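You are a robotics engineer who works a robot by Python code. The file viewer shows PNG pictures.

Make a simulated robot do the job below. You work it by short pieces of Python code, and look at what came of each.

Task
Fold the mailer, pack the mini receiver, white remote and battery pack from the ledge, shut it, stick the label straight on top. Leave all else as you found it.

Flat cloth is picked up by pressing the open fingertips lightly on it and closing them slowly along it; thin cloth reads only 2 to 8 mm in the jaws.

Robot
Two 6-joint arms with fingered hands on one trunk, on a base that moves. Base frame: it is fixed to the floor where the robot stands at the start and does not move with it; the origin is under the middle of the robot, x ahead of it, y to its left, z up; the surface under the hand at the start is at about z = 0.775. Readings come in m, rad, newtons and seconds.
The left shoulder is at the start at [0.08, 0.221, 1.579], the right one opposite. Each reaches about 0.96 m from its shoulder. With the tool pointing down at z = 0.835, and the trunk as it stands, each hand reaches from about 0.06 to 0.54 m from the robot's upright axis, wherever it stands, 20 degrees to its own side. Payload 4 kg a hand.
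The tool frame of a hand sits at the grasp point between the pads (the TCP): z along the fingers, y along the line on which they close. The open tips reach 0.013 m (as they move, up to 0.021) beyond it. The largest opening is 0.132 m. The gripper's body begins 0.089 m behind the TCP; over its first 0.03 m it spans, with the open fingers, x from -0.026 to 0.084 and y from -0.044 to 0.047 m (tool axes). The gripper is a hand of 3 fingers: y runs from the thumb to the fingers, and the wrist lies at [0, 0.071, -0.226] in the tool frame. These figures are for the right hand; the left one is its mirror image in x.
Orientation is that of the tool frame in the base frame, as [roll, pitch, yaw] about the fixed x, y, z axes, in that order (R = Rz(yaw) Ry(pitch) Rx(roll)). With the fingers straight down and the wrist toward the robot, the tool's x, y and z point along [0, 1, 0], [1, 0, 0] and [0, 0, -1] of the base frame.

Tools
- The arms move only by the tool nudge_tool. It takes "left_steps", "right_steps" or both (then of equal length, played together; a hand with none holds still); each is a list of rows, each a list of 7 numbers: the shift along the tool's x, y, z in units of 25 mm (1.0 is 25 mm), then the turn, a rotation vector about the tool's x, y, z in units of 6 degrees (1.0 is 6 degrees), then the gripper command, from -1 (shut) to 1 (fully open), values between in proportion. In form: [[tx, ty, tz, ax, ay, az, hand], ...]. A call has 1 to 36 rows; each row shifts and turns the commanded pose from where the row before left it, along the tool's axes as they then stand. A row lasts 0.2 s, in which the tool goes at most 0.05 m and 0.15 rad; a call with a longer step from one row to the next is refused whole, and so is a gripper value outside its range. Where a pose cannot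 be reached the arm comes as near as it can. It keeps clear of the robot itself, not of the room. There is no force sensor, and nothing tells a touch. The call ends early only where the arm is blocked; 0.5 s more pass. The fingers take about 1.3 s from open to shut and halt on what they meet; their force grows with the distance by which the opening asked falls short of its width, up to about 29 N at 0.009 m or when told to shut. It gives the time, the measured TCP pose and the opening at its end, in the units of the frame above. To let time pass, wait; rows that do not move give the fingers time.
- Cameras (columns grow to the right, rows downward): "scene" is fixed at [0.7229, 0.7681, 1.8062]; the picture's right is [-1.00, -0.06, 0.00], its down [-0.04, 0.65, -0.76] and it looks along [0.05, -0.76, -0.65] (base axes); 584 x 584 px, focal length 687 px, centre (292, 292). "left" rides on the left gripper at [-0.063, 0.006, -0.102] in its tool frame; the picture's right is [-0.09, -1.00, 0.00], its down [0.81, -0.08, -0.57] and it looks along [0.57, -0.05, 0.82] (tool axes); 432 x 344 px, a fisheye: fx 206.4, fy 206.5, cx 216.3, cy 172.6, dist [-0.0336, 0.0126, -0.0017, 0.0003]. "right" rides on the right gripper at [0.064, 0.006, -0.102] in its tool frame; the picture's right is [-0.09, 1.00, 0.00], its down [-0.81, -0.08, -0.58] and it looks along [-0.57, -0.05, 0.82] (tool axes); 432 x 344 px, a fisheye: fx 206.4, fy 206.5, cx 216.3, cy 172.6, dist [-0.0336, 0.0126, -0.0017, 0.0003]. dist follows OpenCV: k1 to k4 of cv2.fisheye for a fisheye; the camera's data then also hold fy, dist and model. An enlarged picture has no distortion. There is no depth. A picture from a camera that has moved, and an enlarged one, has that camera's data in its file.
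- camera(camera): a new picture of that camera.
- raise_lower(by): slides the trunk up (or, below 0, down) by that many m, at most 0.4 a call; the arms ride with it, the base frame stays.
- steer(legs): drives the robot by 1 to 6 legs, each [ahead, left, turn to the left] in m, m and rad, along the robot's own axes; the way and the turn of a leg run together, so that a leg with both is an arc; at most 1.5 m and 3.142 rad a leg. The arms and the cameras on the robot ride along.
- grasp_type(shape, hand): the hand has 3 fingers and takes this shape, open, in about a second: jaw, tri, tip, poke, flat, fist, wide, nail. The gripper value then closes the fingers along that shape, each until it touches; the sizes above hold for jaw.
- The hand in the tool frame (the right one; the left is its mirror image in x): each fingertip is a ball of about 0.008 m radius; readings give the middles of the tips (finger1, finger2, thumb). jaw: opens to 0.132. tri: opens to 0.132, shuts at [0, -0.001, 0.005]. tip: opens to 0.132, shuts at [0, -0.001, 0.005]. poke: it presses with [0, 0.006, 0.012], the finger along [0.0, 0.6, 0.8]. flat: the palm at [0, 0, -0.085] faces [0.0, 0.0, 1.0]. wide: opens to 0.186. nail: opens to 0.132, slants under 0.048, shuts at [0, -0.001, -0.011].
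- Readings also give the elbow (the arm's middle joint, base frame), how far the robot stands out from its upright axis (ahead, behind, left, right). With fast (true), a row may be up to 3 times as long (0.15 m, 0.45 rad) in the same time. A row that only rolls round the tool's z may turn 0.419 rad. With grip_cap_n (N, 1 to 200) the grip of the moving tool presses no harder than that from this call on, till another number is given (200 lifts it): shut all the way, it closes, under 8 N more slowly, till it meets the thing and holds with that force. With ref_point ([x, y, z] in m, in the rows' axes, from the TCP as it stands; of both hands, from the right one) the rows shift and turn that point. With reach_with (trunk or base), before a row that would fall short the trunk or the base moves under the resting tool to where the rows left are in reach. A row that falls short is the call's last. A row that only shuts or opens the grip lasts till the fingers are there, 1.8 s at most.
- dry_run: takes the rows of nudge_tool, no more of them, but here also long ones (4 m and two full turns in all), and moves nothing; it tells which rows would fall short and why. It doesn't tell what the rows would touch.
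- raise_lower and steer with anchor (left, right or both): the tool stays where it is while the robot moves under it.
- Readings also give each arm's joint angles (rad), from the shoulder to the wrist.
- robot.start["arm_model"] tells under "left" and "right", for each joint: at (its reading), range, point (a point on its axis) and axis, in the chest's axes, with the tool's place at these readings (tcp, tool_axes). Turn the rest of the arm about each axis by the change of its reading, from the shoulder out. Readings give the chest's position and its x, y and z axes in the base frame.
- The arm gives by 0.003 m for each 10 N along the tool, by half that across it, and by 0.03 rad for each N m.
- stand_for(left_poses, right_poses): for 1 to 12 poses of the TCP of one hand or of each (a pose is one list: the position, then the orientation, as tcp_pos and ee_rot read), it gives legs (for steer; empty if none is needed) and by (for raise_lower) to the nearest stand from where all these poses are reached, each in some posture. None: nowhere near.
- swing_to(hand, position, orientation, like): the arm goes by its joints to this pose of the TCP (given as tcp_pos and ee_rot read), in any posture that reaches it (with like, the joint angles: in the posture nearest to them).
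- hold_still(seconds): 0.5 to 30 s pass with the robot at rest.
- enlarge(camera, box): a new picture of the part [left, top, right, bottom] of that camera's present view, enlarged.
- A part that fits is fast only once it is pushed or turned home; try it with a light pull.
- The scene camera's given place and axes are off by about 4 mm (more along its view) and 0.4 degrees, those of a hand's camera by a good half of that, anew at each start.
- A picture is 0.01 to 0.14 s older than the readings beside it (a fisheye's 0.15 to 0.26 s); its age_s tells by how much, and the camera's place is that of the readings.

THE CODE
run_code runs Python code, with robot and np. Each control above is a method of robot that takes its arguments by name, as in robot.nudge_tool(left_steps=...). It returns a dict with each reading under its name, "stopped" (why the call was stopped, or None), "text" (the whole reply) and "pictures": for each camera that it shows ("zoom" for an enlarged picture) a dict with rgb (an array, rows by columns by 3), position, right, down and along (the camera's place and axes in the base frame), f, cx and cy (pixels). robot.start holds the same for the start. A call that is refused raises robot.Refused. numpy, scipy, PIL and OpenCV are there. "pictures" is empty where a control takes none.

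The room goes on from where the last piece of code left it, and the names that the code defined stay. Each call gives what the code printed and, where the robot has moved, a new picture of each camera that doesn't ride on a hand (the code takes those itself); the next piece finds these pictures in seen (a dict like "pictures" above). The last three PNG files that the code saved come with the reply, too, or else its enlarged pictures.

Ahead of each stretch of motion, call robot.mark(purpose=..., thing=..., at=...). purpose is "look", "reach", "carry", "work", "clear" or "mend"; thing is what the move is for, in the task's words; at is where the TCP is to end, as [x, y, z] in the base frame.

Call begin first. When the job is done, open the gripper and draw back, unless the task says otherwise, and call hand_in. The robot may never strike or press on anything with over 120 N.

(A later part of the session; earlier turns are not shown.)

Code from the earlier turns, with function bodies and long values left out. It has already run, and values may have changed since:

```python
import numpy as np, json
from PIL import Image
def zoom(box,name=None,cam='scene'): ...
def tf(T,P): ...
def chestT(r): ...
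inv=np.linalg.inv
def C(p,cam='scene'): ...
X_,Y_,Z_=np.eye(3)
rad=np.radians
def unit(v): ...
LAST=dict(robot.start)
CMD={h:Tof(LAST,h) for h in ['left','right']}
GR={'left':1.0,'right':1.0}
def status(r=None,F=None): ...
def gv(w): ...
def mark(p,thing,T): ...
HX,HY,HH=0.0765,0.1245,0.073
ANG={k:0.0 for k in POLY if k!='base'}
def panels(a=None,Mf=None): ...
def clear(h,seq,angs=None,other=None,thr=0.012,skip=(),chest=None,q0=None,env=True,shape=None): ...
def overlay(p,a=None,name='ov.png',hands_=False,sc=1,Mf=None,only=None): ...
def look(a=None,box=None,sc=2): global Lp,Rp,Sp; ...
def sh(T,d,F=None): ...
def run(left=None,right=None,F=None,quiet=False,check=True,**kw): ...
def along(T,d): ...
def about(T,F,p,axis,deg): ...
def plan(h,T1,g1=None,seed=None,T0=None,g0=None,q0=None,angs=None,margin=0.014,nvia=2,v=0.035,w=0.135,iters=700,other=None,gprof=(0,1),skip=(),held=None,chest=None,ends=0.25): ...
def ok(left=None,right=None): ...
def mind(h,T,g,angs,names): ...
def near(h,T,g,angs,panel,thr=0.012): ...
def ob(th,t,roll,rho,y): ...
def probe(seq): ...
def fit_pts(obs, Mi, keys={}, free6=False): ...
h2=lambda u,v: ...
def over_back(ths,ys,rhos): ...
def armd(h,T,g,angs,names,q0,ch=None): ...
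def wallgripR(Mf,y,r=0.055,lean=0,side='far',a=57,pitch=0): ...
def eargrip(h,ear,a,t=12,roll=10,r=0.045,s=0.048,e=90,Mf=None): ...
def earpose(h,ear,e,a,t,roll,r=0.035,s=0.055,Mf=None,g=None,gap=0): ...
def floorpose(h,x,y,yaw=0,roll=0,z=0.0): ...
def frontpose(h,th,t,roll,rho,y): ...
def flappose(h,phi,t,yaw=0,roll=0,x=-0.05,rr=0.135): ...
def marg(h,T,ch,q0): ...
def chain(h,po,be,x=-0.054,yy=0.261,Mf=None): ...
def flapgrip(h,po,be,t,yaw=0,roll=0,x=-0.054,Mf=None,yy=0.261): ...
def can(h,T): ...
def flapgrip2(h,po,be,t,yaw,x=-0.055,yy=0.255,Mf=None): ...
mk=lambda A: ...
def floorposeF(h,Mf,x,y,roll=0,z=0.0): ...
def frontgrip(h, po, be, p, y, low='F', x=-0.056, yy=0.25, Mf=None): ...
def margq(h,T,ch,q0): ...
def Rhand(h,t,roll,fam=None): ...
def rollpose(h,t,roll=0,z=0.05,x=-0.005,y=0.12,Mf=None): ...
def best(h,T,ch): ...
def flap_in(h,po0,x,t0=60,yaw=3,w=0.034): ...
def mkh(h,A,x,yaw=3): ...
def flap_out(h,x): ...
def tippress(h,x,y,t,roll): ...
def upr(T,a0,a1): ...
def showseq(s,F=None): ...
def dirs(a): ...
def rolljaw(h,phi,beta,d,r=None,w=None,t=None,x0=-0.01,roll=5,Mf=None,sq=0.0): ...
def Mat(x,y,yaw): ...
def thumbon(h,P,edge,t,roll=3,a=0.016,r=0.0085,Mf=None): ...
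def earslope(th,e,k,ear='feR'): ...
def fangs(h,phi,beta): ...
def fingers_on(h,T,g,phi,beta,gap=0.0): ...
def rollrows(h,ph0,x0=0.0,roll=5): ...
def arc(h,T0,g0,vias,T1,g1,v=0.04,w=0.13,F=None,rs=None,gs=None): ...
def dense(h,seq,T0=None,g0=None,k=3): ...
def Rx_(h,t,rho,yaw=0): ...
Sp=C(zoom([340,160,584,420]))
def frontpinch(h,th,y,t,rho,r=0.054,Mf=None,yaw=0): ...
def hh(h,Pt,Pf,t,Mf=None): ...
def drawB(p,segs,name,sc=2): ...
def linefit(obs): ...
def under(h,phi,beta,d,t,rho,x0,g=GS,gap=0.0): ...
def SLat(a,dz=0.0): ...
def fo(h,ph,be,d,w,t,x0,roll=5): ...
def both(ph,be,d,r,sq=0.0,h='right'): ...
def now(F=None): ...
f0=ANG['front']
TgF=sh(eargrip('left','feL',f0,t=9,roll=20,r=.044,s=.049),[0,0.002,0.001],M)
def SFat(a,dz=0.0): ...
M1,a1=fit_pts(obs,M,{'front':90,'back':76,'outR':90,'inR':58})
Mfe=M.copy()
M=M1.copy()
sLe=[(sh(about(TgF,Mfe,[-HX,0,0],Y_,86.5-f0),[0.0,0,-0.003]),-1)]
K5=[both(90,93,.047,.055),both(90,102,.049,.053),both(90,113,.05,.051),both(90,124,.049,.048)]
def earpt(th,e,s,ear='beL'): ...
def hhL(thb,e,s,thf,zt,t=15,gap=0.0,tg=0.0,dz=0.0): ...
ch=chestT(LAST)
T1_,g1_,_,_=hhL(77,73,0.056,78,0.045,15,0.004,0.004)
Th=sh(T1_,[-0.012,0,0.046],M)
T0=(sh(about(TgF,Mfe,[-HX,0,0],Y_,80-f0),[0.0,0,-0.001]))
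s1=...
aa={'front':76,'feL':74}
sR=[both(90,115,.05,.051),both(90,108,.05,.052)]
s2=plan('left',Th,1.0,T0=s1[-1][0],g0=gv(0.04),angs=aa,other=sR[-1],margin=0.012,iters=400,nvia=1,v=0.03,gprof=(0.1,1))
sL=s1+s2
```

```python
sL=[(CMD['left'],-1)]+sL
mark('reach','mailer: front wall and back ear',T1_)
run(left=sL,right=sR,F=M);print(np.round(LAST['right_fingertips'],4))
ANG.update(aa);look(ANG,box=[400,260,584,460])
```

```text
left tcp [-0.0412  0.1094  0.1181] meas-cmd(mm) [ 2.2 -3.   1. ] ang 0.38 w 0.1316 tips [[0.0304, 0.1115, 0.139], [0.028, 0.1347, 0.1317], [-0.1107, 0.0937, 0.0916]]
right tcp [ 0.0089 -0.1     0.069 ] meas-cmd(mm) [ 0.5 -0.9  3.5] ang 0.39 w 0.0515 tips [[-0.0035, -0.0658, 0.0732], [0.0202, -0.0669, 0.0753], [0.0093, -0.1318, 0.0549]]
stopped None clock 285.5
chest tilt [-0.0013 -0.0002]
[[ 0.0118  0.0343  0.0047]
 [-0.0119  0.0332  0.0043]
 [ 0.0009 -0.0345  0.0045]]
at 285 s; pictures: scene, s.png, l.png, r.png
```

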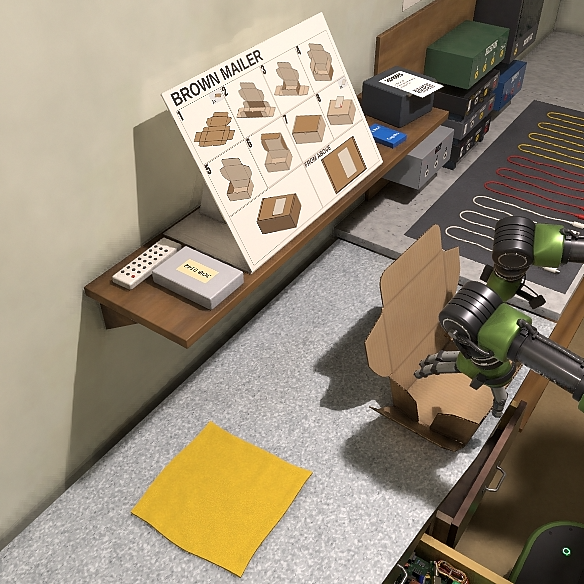

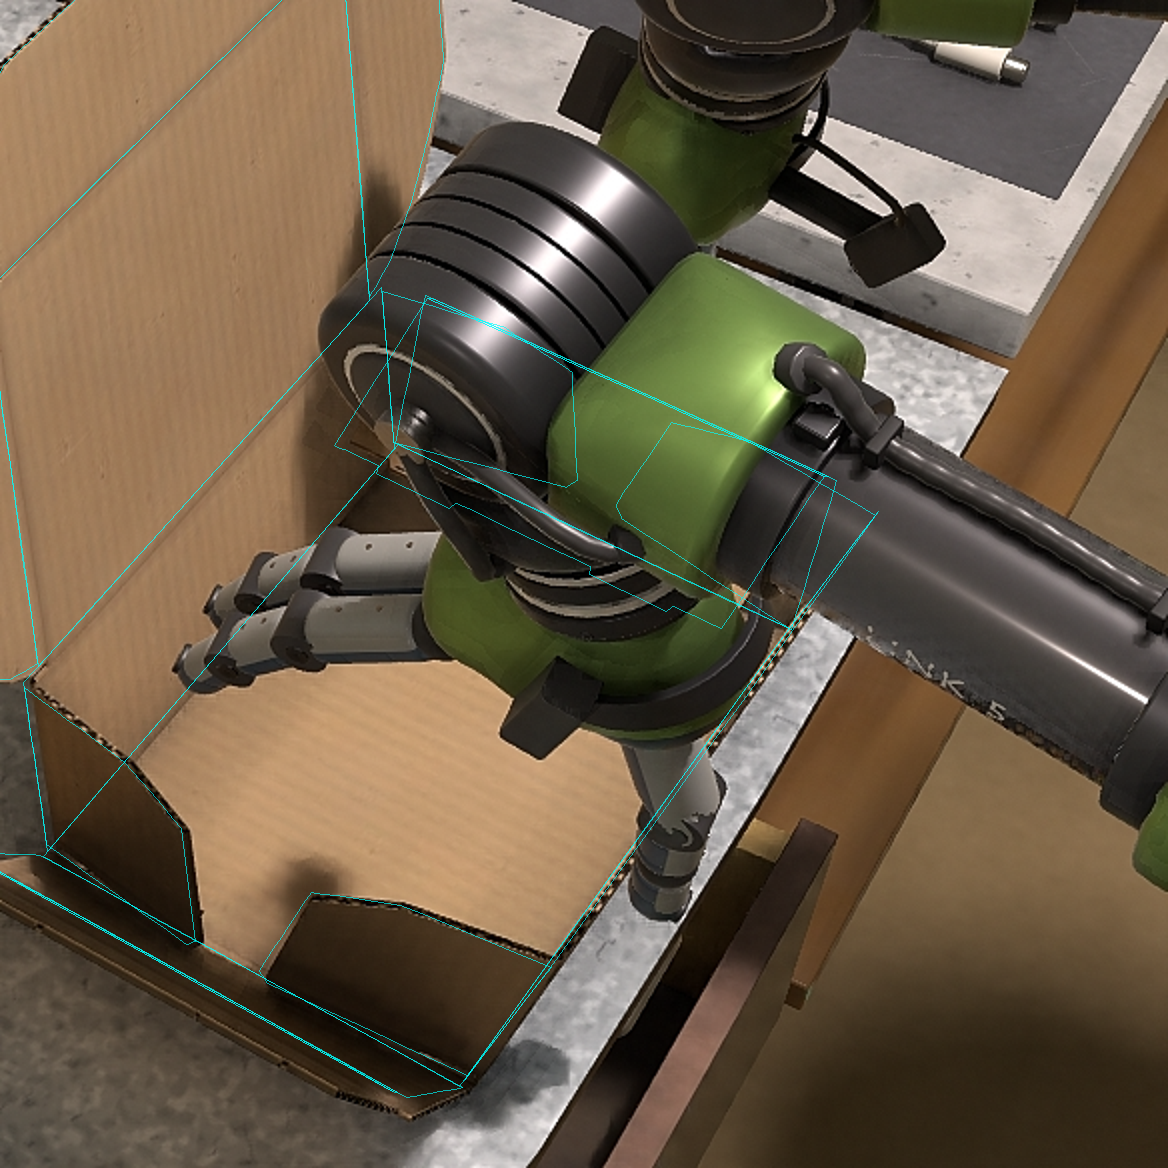

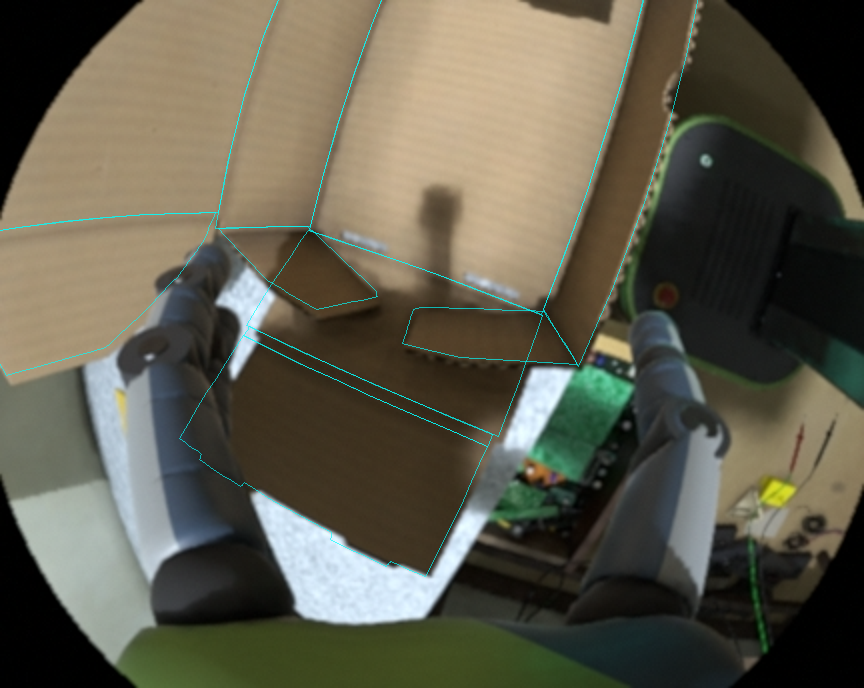

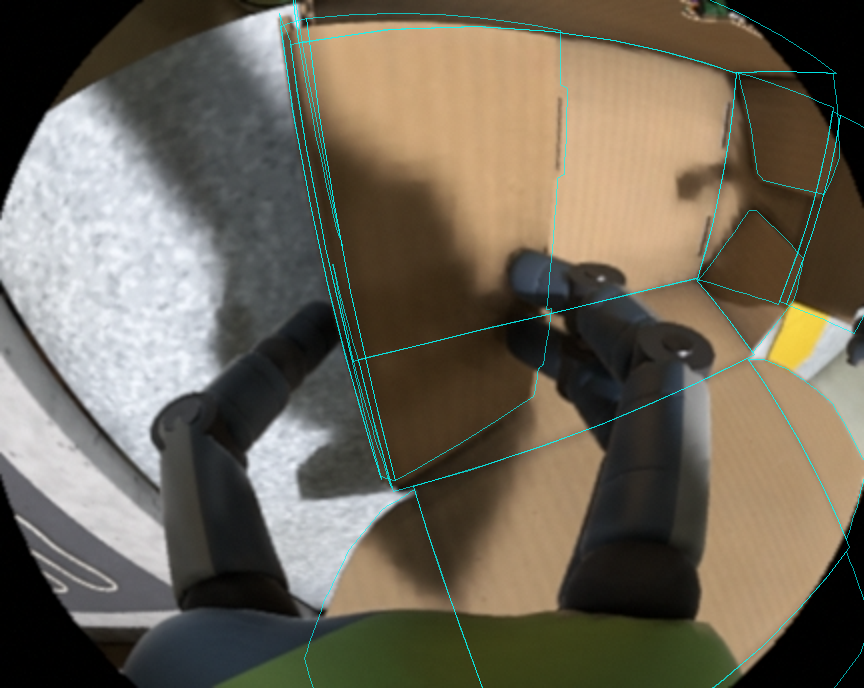

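```python
Zl=C(zoom([95,95,215,185],cam='left'),'left');overlay(Zl,ANG,'z1.png',sc=2)
obs=[(Lp,'back',(0.1495,0.1215,0),h2(218,232)),(Lp,'beL',(0.132,0.1935,0),h2(316,319)),(Lp,'beL',(0.081,0.192,0),h2(381,306)),(Lp,'feL',(-0.132,0.1935,0),h2(404,346)),(Lp,'front',(-0.1495,0.1215,0),h2(578,367)),(Lp,'base',(0.04,0.117),h2(364,241)),(Lp,'base',(-0.04,0.117),h2(491,285)),(Lp,'inL',(-0.072,0.275),h2(429,577)),(Lp,'dustL',(0.27,0.1765),h2(10,385)),
(Sp,'back',(0.1495,0.1215,0),h2(30,683)),(Sp,'beL',(0.132,0.1935,0),h2(186,829)),(Sp,'back',(0.1495,-0.1215,0),h2(385,290)),(Rp,'outR',(0.0775,-0.198,-0.0015),h2(386,482))]
M1,a1=fit_pts(obs,M,{'front':76,'back':77,'beL':73,'feL':74,'outL':44})
overlay(Zl,a1,'z2.png',sc=2,Mf=M1)
```

```text
res [[0.3, 0.4], [1.8, -1.0], [0.1, -2.7], [0.1, -0.0], [-0.2, 0.5], [-0.3, -1.1], [-0.7, -1.1], [1.6, 0.0], [-0.4, -0.8], [-0.7, 3.4], [-0.9, 4.3], [-0.6, 0.6], [-2.5, -2.2]] (array([-0.082 , -0.1394, -0.0005]), np.float64(-3.02)) [ 0. -0. -0.] {'front': np.float64(78.6), 'back': np.float64(76.9), 'beL': np.float64(71.7), 'feL': np.float64(73.2), 'outL': np.float64(39.1)}
at 285 s; pictures: z1.png, z2.png
```

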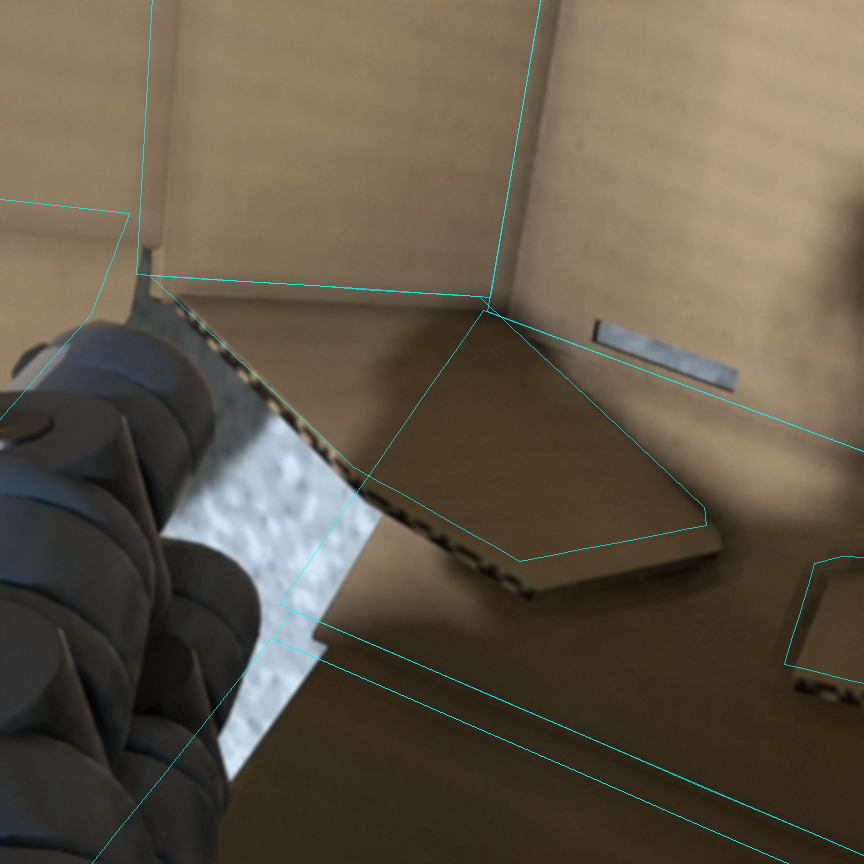

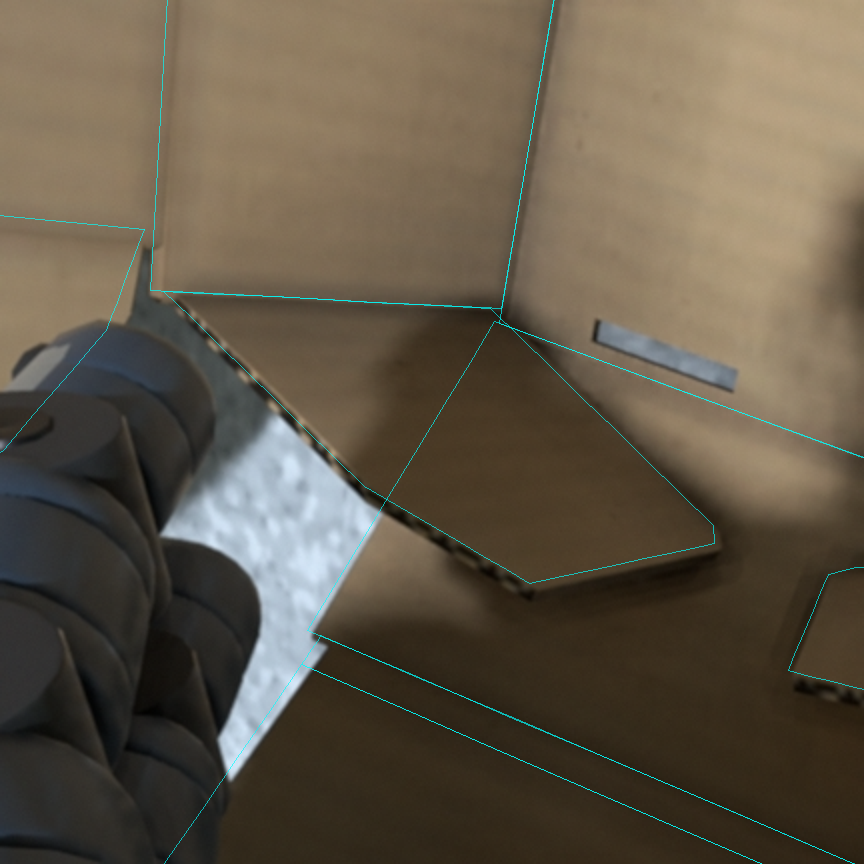

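```python
M=M1.copy();ANG.update({k:float(v) for k,v in a1.items()})
bl=[-0.002,0.003+0.0015,-0.001]
def HL(*a,**k):
    T,g,x,w=hhL(*a,**k);return (sh(T,bl,M),min(g,1.0))
e0=ANG['beL']
Ka=HL(77,e0,0.056,78.5,0.045,15,0.005,0.002)
sL=[(sh(Ka[0],[-0.007,0,0.026],M),1.0),(sh(Ka[0],[-0.002,0,0.009],M),1.0),Ka,HL(77,e0,0.056,80,0.044,15,0,0,-0.001),HL(81,78,0.056,83,0.042,15,0,0,-0.002),HL(85,84,0.057,86.5,0.040,15,0,0,-0.003),HL(89.5,89.5,0.057,90,0.038,15,0,0,-0.004)]
showseq(sL)
for T,g in sL[:3]: print({k:round(v*1000) for k,v in mind('left',sh(T,[0.002,-0.003,0.001],M),g,None,['beL','feL','front']).items()})
if ok(left=sL):
    mark('work','mailer: hold front and back wall upright',sL[-1][0])
    run(left=sL,F=M,grip_cap_n=25);print(np.round(LAST['left_fingertips'],4),(GR['left']+1)*0.066)
    ANG.update(front=89.5,back=89.5,beL=89,feL=88);look(ANG,box=[400,260,584,460])
```

```text
0 [-0.0391  0.1177  0.0965] z [ 0.35 -0.19 -0.92] y [0.93 0.21 0.31] w 0.132
1 [-0.0341  0.1177  0.0795] z [ 0.35 -0.19 -0.92] y [0.93 0.21 0.31] w 0.132
2 [-0.0321  0.1177  0.0705] z [ 0.35 -0.19 -0.92] y [0.93 0.21 0.31] w 0.127
3 [-0.0297  0.1174  0.0671] z [ 0.32 -0.19 -0.93] y [0.94 0.21 0.28] w 0.123
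4 [-0.0322  0.1142  0.0643] z [ 0.33 -0.2  -0.92] y [0.94 0.18 0.3 ] w 0.112
5 [-0.0347  0.1112  0.0609] z [ 0.33 -0.21 -0.92] y [0.94 0.15 0.3 ] w 0.100
6 [-0.0367  0.1083  0.0572] z [ 0.31 -0.22 -0.92] y [0.95 0.11 0.3 ] w 0.090
{'beL': 31, 'feL': 20, 'front': 7, 'table': 65}
{'beL': 14, 'feL': 14, 'front': 4, 'table': 48}
{'beL': 4, 'feL': 11, 'front': 1, 'table': 37}
['every row is in reach']
left tcp [-0.0361  0.1062  0.0646] meas-cmd(mm) [ 0.6 -2.1  7.4] ang 1.91 w 0.1156 tips [[0.0193, 0.0988, 0.0785], [0.0323, 0.1245, 0.0811], [-0.0863, 0.0992, 0.0398]]
right tcp [ 0.009  -0.1017  0.0692] meas-cmd(mm) [-1.3 -1.5  3.7] ang 0.45 w 0.0499 tips [[-0.0034, -0.0691, 0.0724], [0.0204, -0.0687, 0.0755], [0.0096, -0.1337, 0.0552]]
stopped None clock 287.5
chest tilt [0.0005 0.    ]
[[-0.0121  0.0557  0.008 ]
 [ 0.0118  0.0715  0.0046]
 [ 0.0006 -0.056   0.0068]] 0.08992488790292695
at 288 s; pictures: scene, s.png, l.png, r.png
```

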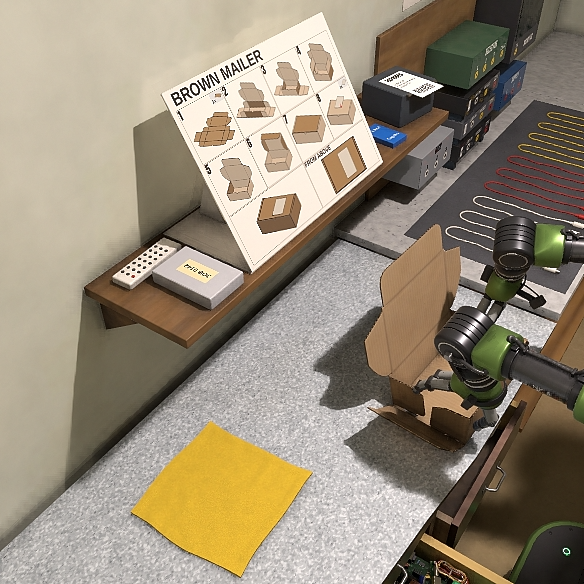

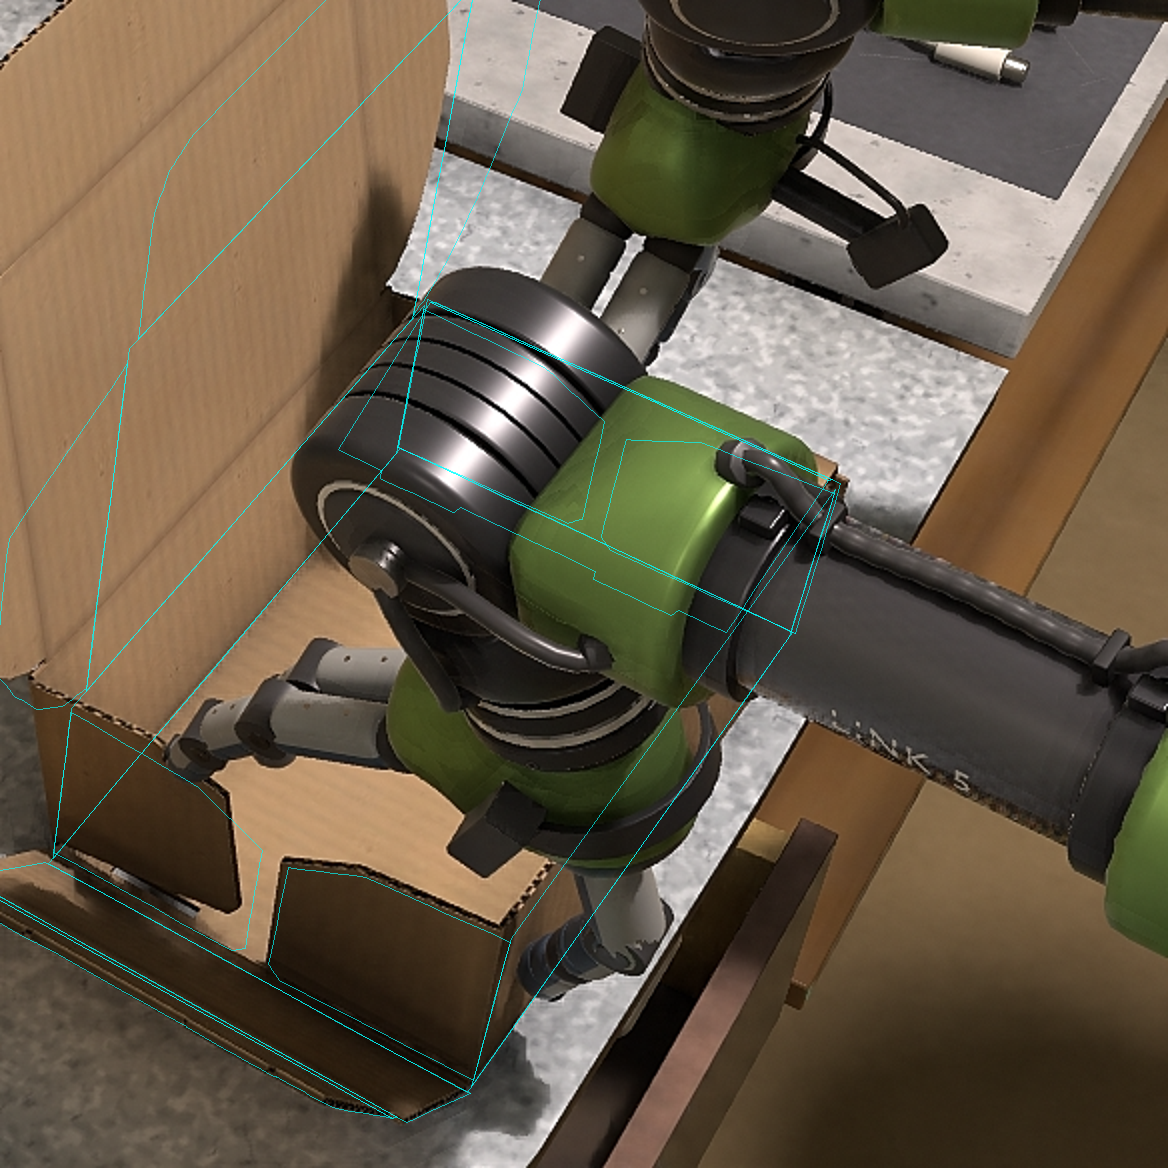

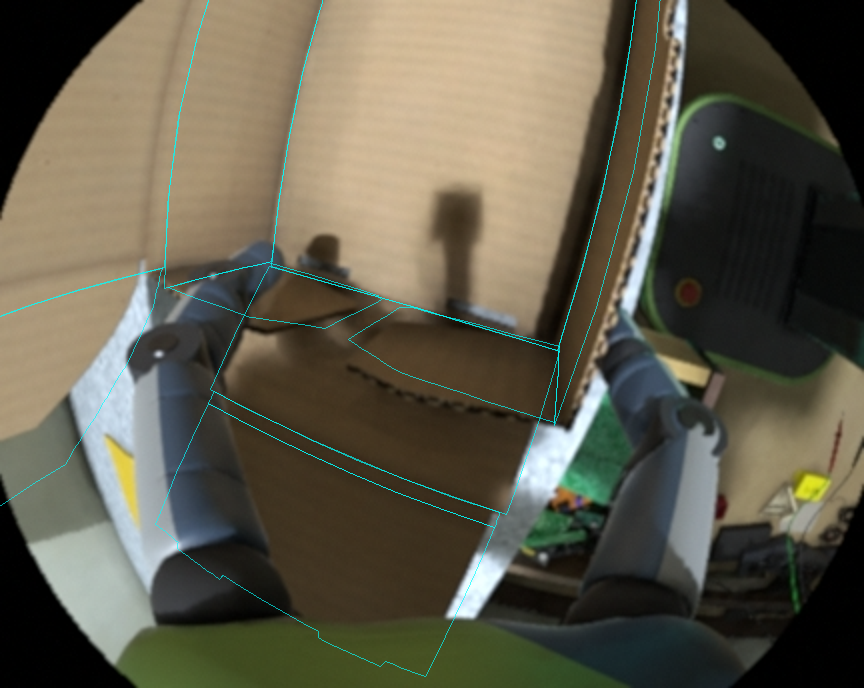

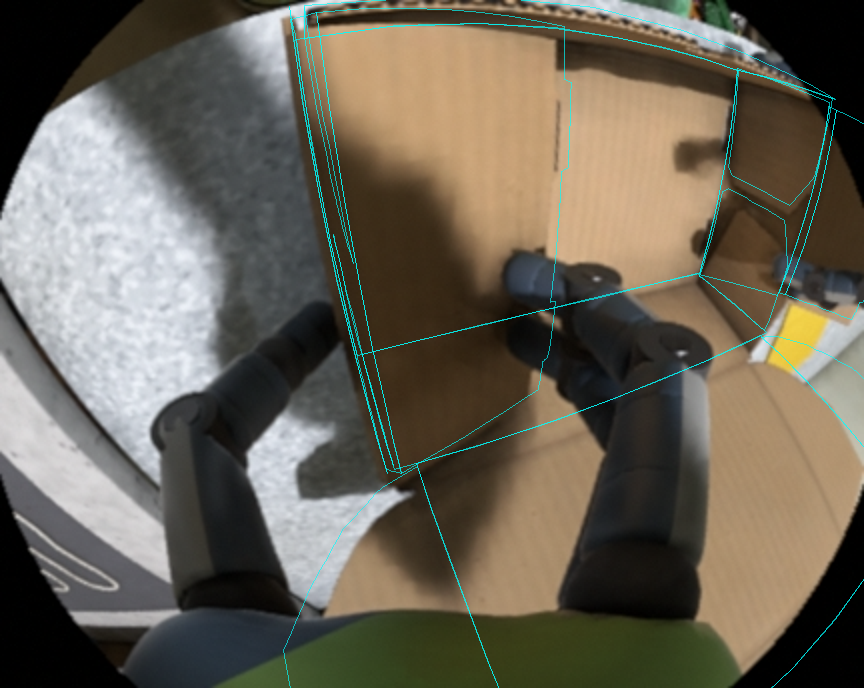

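```python
sR=[(sh(CMD['right'],[0,0,0.0045],M),GR['right'])]
run(right=sR,F=M);print(np.round(LAST['left_fingertips'],4),(GR['left']+1)*0.066)
look(ANG,box=[400,260,584,460])
```

```text
left tcp [-0.0352  0.1065  0.0576] meas-cmd(mm) [ 1.5 -1.9  0.4] ang 0.23 w 0.0877 tips [[0.0153, 0.0991, 0.0699], [0.0135, 0.1218, 0.0649], [-0.085, 0.0995, 0.0386]]
right tcp [ 0.0108 -0.1022  0.072 ] meas-cmd(mm) [ 0.5 -2.   2. ] ang 0.21 w 0.0464 tips [[-0.0017, -0.0738, 0.0744], [0.0222, -0.0691, 0.0782], [0.0111, -0.1321, 0.0596]]
stopped None clock 288.8
chest tilt [-0.0018 -0.0001]
[[-0.0118  0.0507  0.006 ]
 [ 0.0115  0.05    0.005 ]
 [-0.0004 -0.0537  0.0036]] 0.08992488790292695
at 290 s; pictures: scene, s.png, l.png, r.png
```

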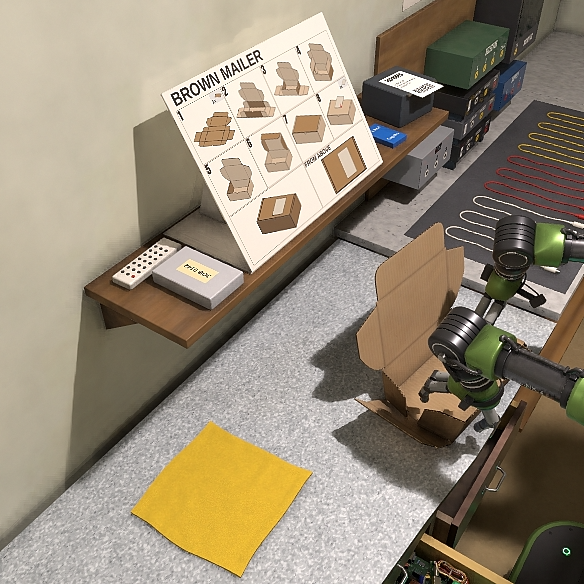

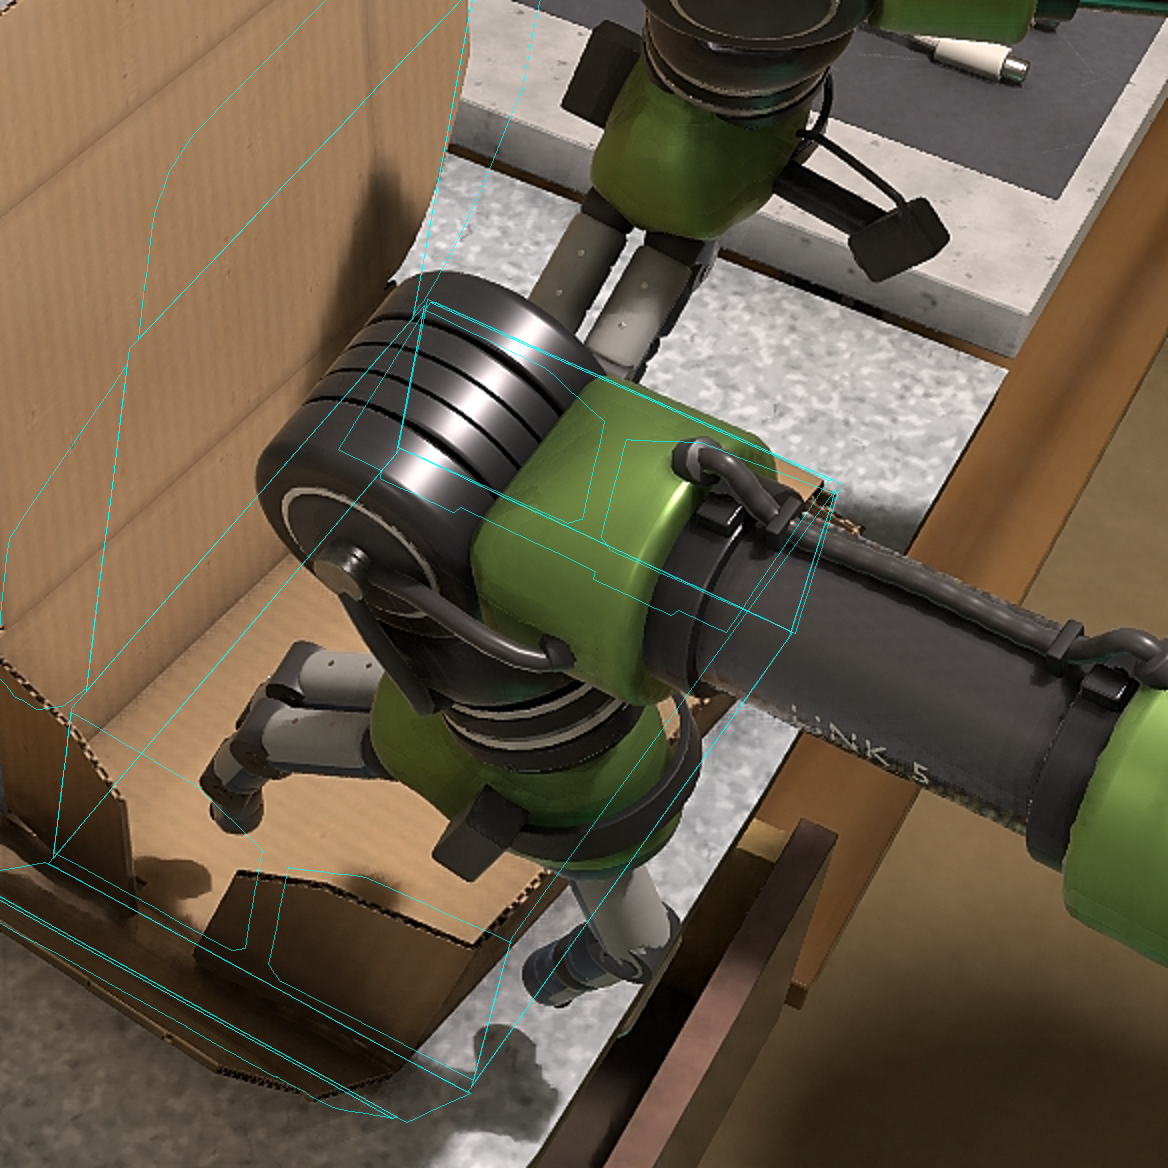

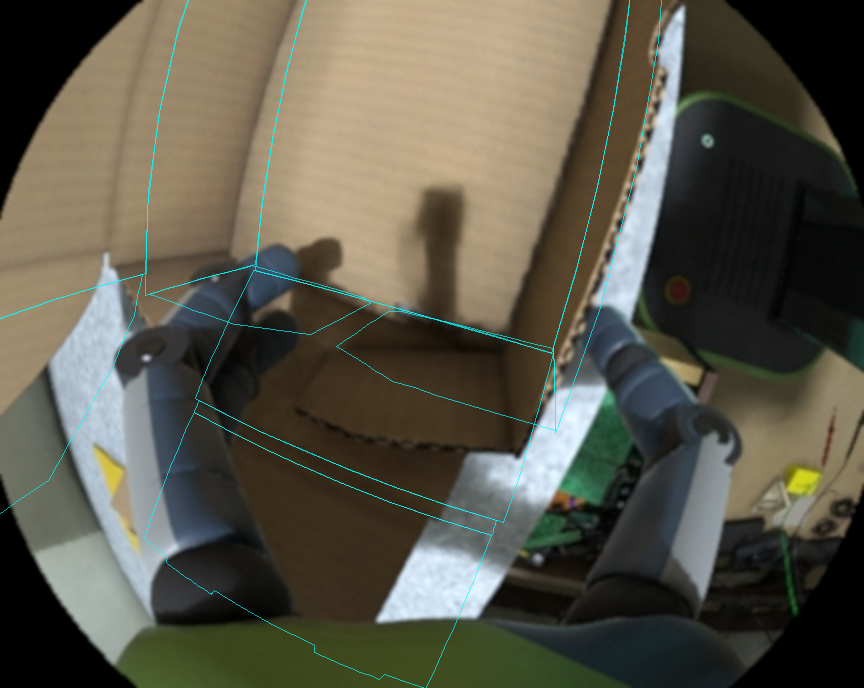

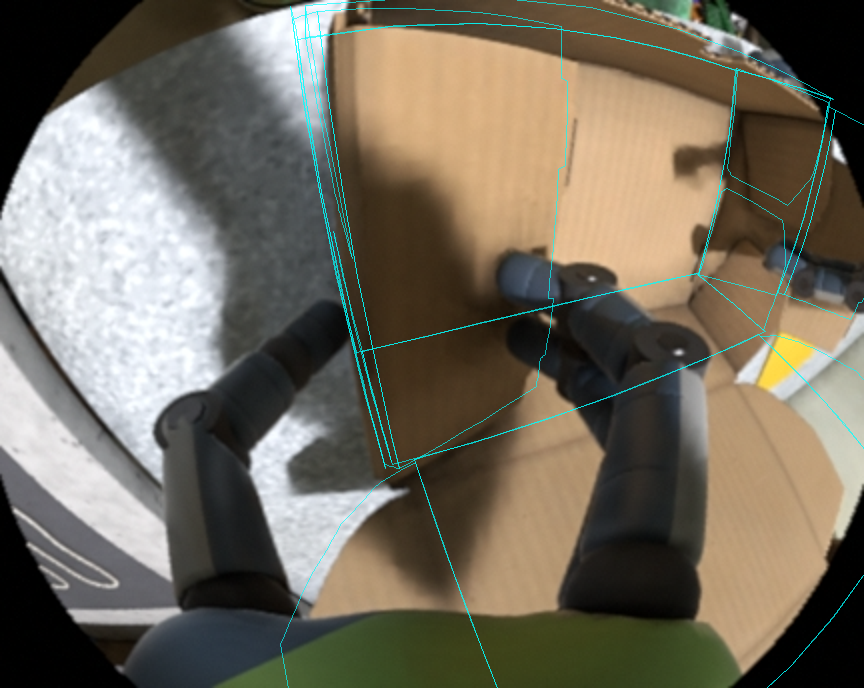

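```python
Sp=C(zoom([370,240,584,460]));Image.fromarray(Sp['rgb']).resize((1168,1168),Image.BICUBIC).save('s0.png')
Image.fromarray(Rp['rgb']).resize((864,688),Image.BICUBIC).save('r0.png')
Image.fromarray(Lp['rgb']).resize((864,688),Image.BICUBIC).save('l0.png')
```

```text
at 290 s; pictures: s0.png, r0.png, l0.png
```

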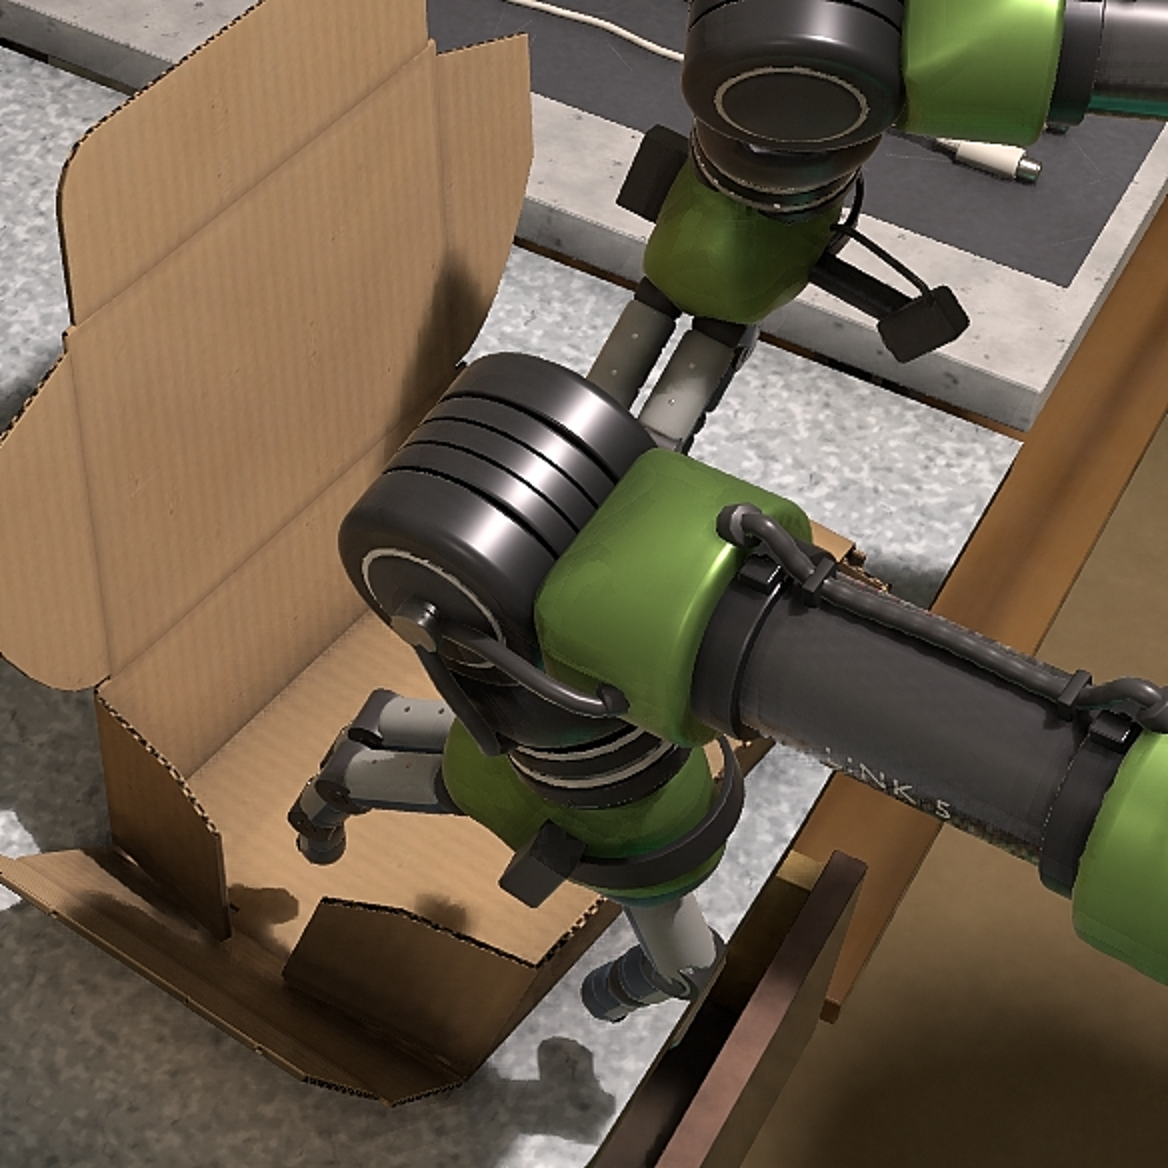

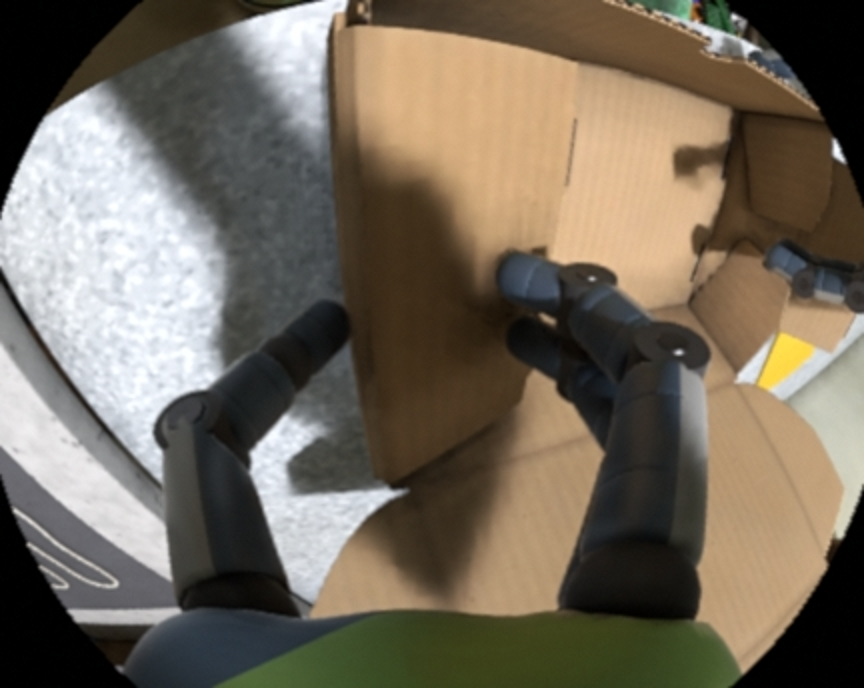

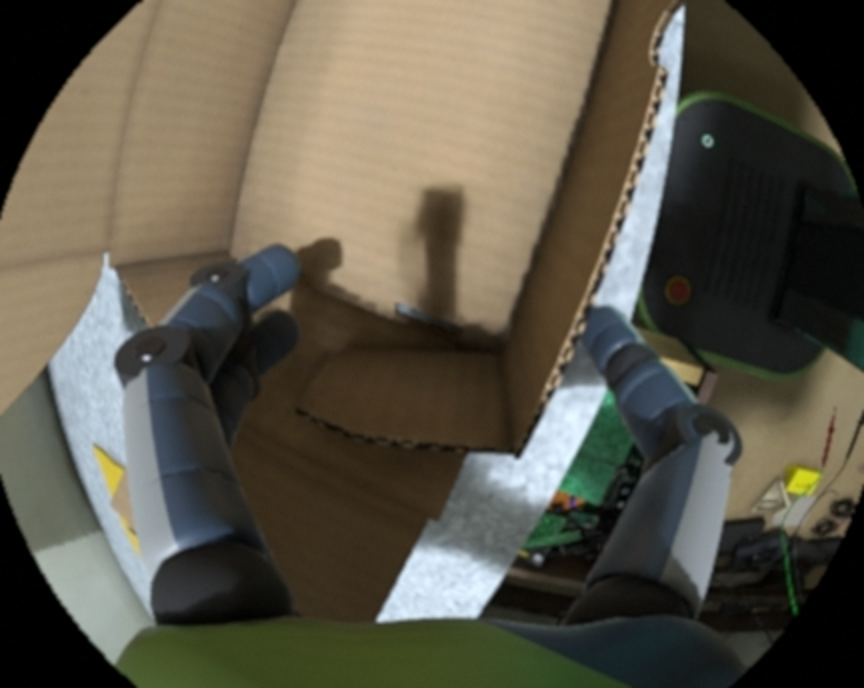

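```python
obs=[(Sp,'back',(0.1495,0.1215,0),h2(98,692)),(Sp,'beL',(0.132,0.1935,0),h2(218,838)),(Sp,'beL',(0.081,0.192,0),h2(229,936)),(Sp,'feL',(-0.132,0.1935,0),h2(325,901)),(Sp,'front',(-0.1495,0.1215,0),h2(537,964)),(Sp,'dustR',(0.27,-0.1765),h2(528,36)),(Sp,'inL',(-0.072,0.275,0),h2(303,1079)),(Sp,'outR',(-0.0775,-0.198,0),h2(857,551)),
(Lp,'front',(-0.1495,0.1215,0),h2(519,455)),(Lp,'feL',(-0.132,0.1935,0),h2(299,410)),(Lp,'back',(0.1495,0.1215,0),h2(113,269)),(Lp,'outL',(-0.0775,0.198),h2(440,521)),(Lp,'base',(-0.0765,0.1215),h2(507,343)),(Lp,'base',(0.0765,0.1215),h2(230,252)),
(Rp,'inR',(-0.072,-0.275,-0.0015),h2(577,62)),(Rp,'outR',(-0.0775,-0.198,-0.0015),h2(336,14)),(Rp,'outR',(0.0775,-0.198,-0.0015),h2(378,481)),(Rp,'base',(0.0765,0.1215),h2(690,303)),(Rp,'back',(0.1495,-0.1215,0),h2(410,488))]
ANG.update(spR=25,inR=78)
M1,a1=fit_pts(obs,Mat(-0.07,-0.14,-9),{'front':78,'back':76,'beL':73,'feL':74,'outL':35,'outR':90,'inR':78})
M=M1.copy();ANG.update({k:float(v) for k,v in a1.items()});status(F=M)
for p,n in ((Sp,'s.png'),(Rp,'r.png')): overlay(p,None,n,sc=2)
b0=ANG['back'];Tg=sh(eargrip('left','beL',b0,t=8,roll=14,r=.042,s=.049),[0,0.002,0],M);Ta=sh(Tg,[0,0.008,0],M);Tu=along(Ta,-0.04)
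T1=along(CMD['left'],-0.03)
s2=plan('left',Tu,gv(0.042),T0=T1,g0=GR['left'],margin=0.012,iters=500,nvia=2,v=0.03,gprof=(0.1,0.8))
sL=[(along(CMD['left'],-0.015),GR['left']),(T1,GR['left'])]+s2;showseq(sL);clear('left',dense('left',sL),other=(CMD['right'],GR['right']),thr=0.02);ok(left=sL)
```

```text
res [[-2.5, 3.1], [1.6, 0.2], [-0.2, 4.4], [-1.7, -0.5], [0.5, 1.2], [-0.6, 0.4], [3.8, 0.6], [-3.3, 2.9], [0.2, -3.8], [-2.5, 0.3], [-2.8, -1.4], [-1.8, -3.2], [-3.5, 2.6], [-1.9, -0.9], [0.1, -3.5], [-1.6, 0.0], [0.5, -3.3], [-1.8, -1.7], [-11.8, -0.7]] (array([-0.0692, -0.1385, -0.0005]), np.float64(-7.37)) [0. 0. 0.] {'front': np.float64(78.0), 'back': np.float64(78.3), 'beL': np.float64(72.6), 'feL': np.float64(72.5), 'outL': np.float64(38.8), 'outR': np.float64(91.7), 'inR': np.float64(82.8)}
left tcp [-0.0556  0.1009  0.0576] meas-cmd(mm) [ 1.7 -1.8  0.4] ang 0.23 w 0.0877 tips [[-0.0048, 0.0974, 0.0699], [-0.0083, 0.1199, 0.0649], [-0.1048, 0.0903, 0.0386]]
right tcp [ 0.006  -0.1036  0.072 ] meas-cmd(mm) [ 0.6 -2.   2. ] ang 0.21 w 0.0464 tips [[-0.0086, -0.0763, 0.0744], [0.0149, -0.0698, 0.0782], [0.0086, -0.1334, 0.0596]]
stopped None clock 288.8
plan left len 0.132 viol 0.0000 lim 0.000 mind [17, 16, 15, 15, 14, 13, 12, 13, 14, 16, 19, 19, 17, 17, 18, 19, 18, 20, 21, 22, 24, 25, 25, 24, 23, 22]
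0 [-0.0623  0.1057  0.071 ] z [ 0.33 -0.2  -0.92] y [0.94 0.18 0.3 ] w 0.090
1 [-0.0672  0.1087  0.0848] z [ 0.33 -0.2  -0.92] y [0.94 0.18 0.3 ] w 0.090
2 [-0.0667  0.1174  0.0809] z [ 0.37 -0.31 -0.87] y [0.93 0.15 0.34] w 0.090
3 [-0.0665  0.1268  0.0798] z [ 0.42 -0.4  -0.81] y [0.91 0.12 0.41] w 0.085
4 [-0.0653  0.1362  0.0811] z [ 0.45 -0.47 -0.76] y [0.87 0.05 0.48] w 0.078
5 [-0.0607  0.1431  0.0834] z [ 0.44 -0.5  -0.75] y [ 0.84 -0.06  0.54] w 0.072
6 [-0.0528  0.1468  0.0861] z [ 0.41 -0.49 -0.77] y [ 0.81 -0.19  0.55] w 0.066
7 [-0.0429  0.1486  0.0896] z [ 0.38 -0.46 -0.8 ] y [ 0.77 -0.32  0.55] w 0.062
8 [-0.0317  0.149   0.0936] z [ 0.35 -0.42 -0.84] y [ 0.73 -0.44  0.53] w 0.058
9 [-0.0201  0.1483  0.0977] z [ 0.33 -0.38 -0.86] y [ 0.67 -0.55  0.5 ] w 0.054
10 [-0.0092  0.1468  0.1008] z [ 0.32 -0.34 -0.89] y [ 0.59 -0.66  0.46] w 0.050
11 [-0.0001  0.1449  0.102 ] z [ 0.31 -0.3  -0.9 ] y [ 0.51 -0.75  0.42] w 0.046
12 [0.0074 0.1431 0.1016] z [ 0.3  -0.27 -0.92] y [ 0.41 -0.83  0.38] w 0.042
13 [0.0134 0.1414 0.1001] z [ 0.28 -0.24 -0.93] y [ 0.3  -0.9   0.32] w 0.042
14 [0.0184 0.14   0.0979] z [ 0.27 -0.21 -0.94] y [ 0.19 -0.94  0.26] w 0.042
15 [0.0226 0.1388 0.0955] z [ 0.25 -0.18 -0.95] y [ 0.08 -0.98  0.2 ] w 0.042
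16 [0.0265 0.1376 0.0934] z [ 0.24 -0.14 -0.96] y [-0.03 -0.99  0.14] w 0.042
left 51 rows; max err 0.0000 margins [1.56 1.01 0.95 2.26 0.13 1.74] maxstep 0.07 q_end [-0.31  0.04  0.    1.49 -0.6  -1.43 -1.26]
  ttip-feL 12@14; ttip-front 12@14; ftip-feL 14@1; f2-feL 16@0; nail-outL 17@23; nail-feL 17@16; nail-front 17@16; t1-inL 18@29; nail-spL 19@26; t2-inL 19@26; ttip-outL 20@23
['every row is in reach']
at 290 s; pictures: scene, s.png, r.png
```

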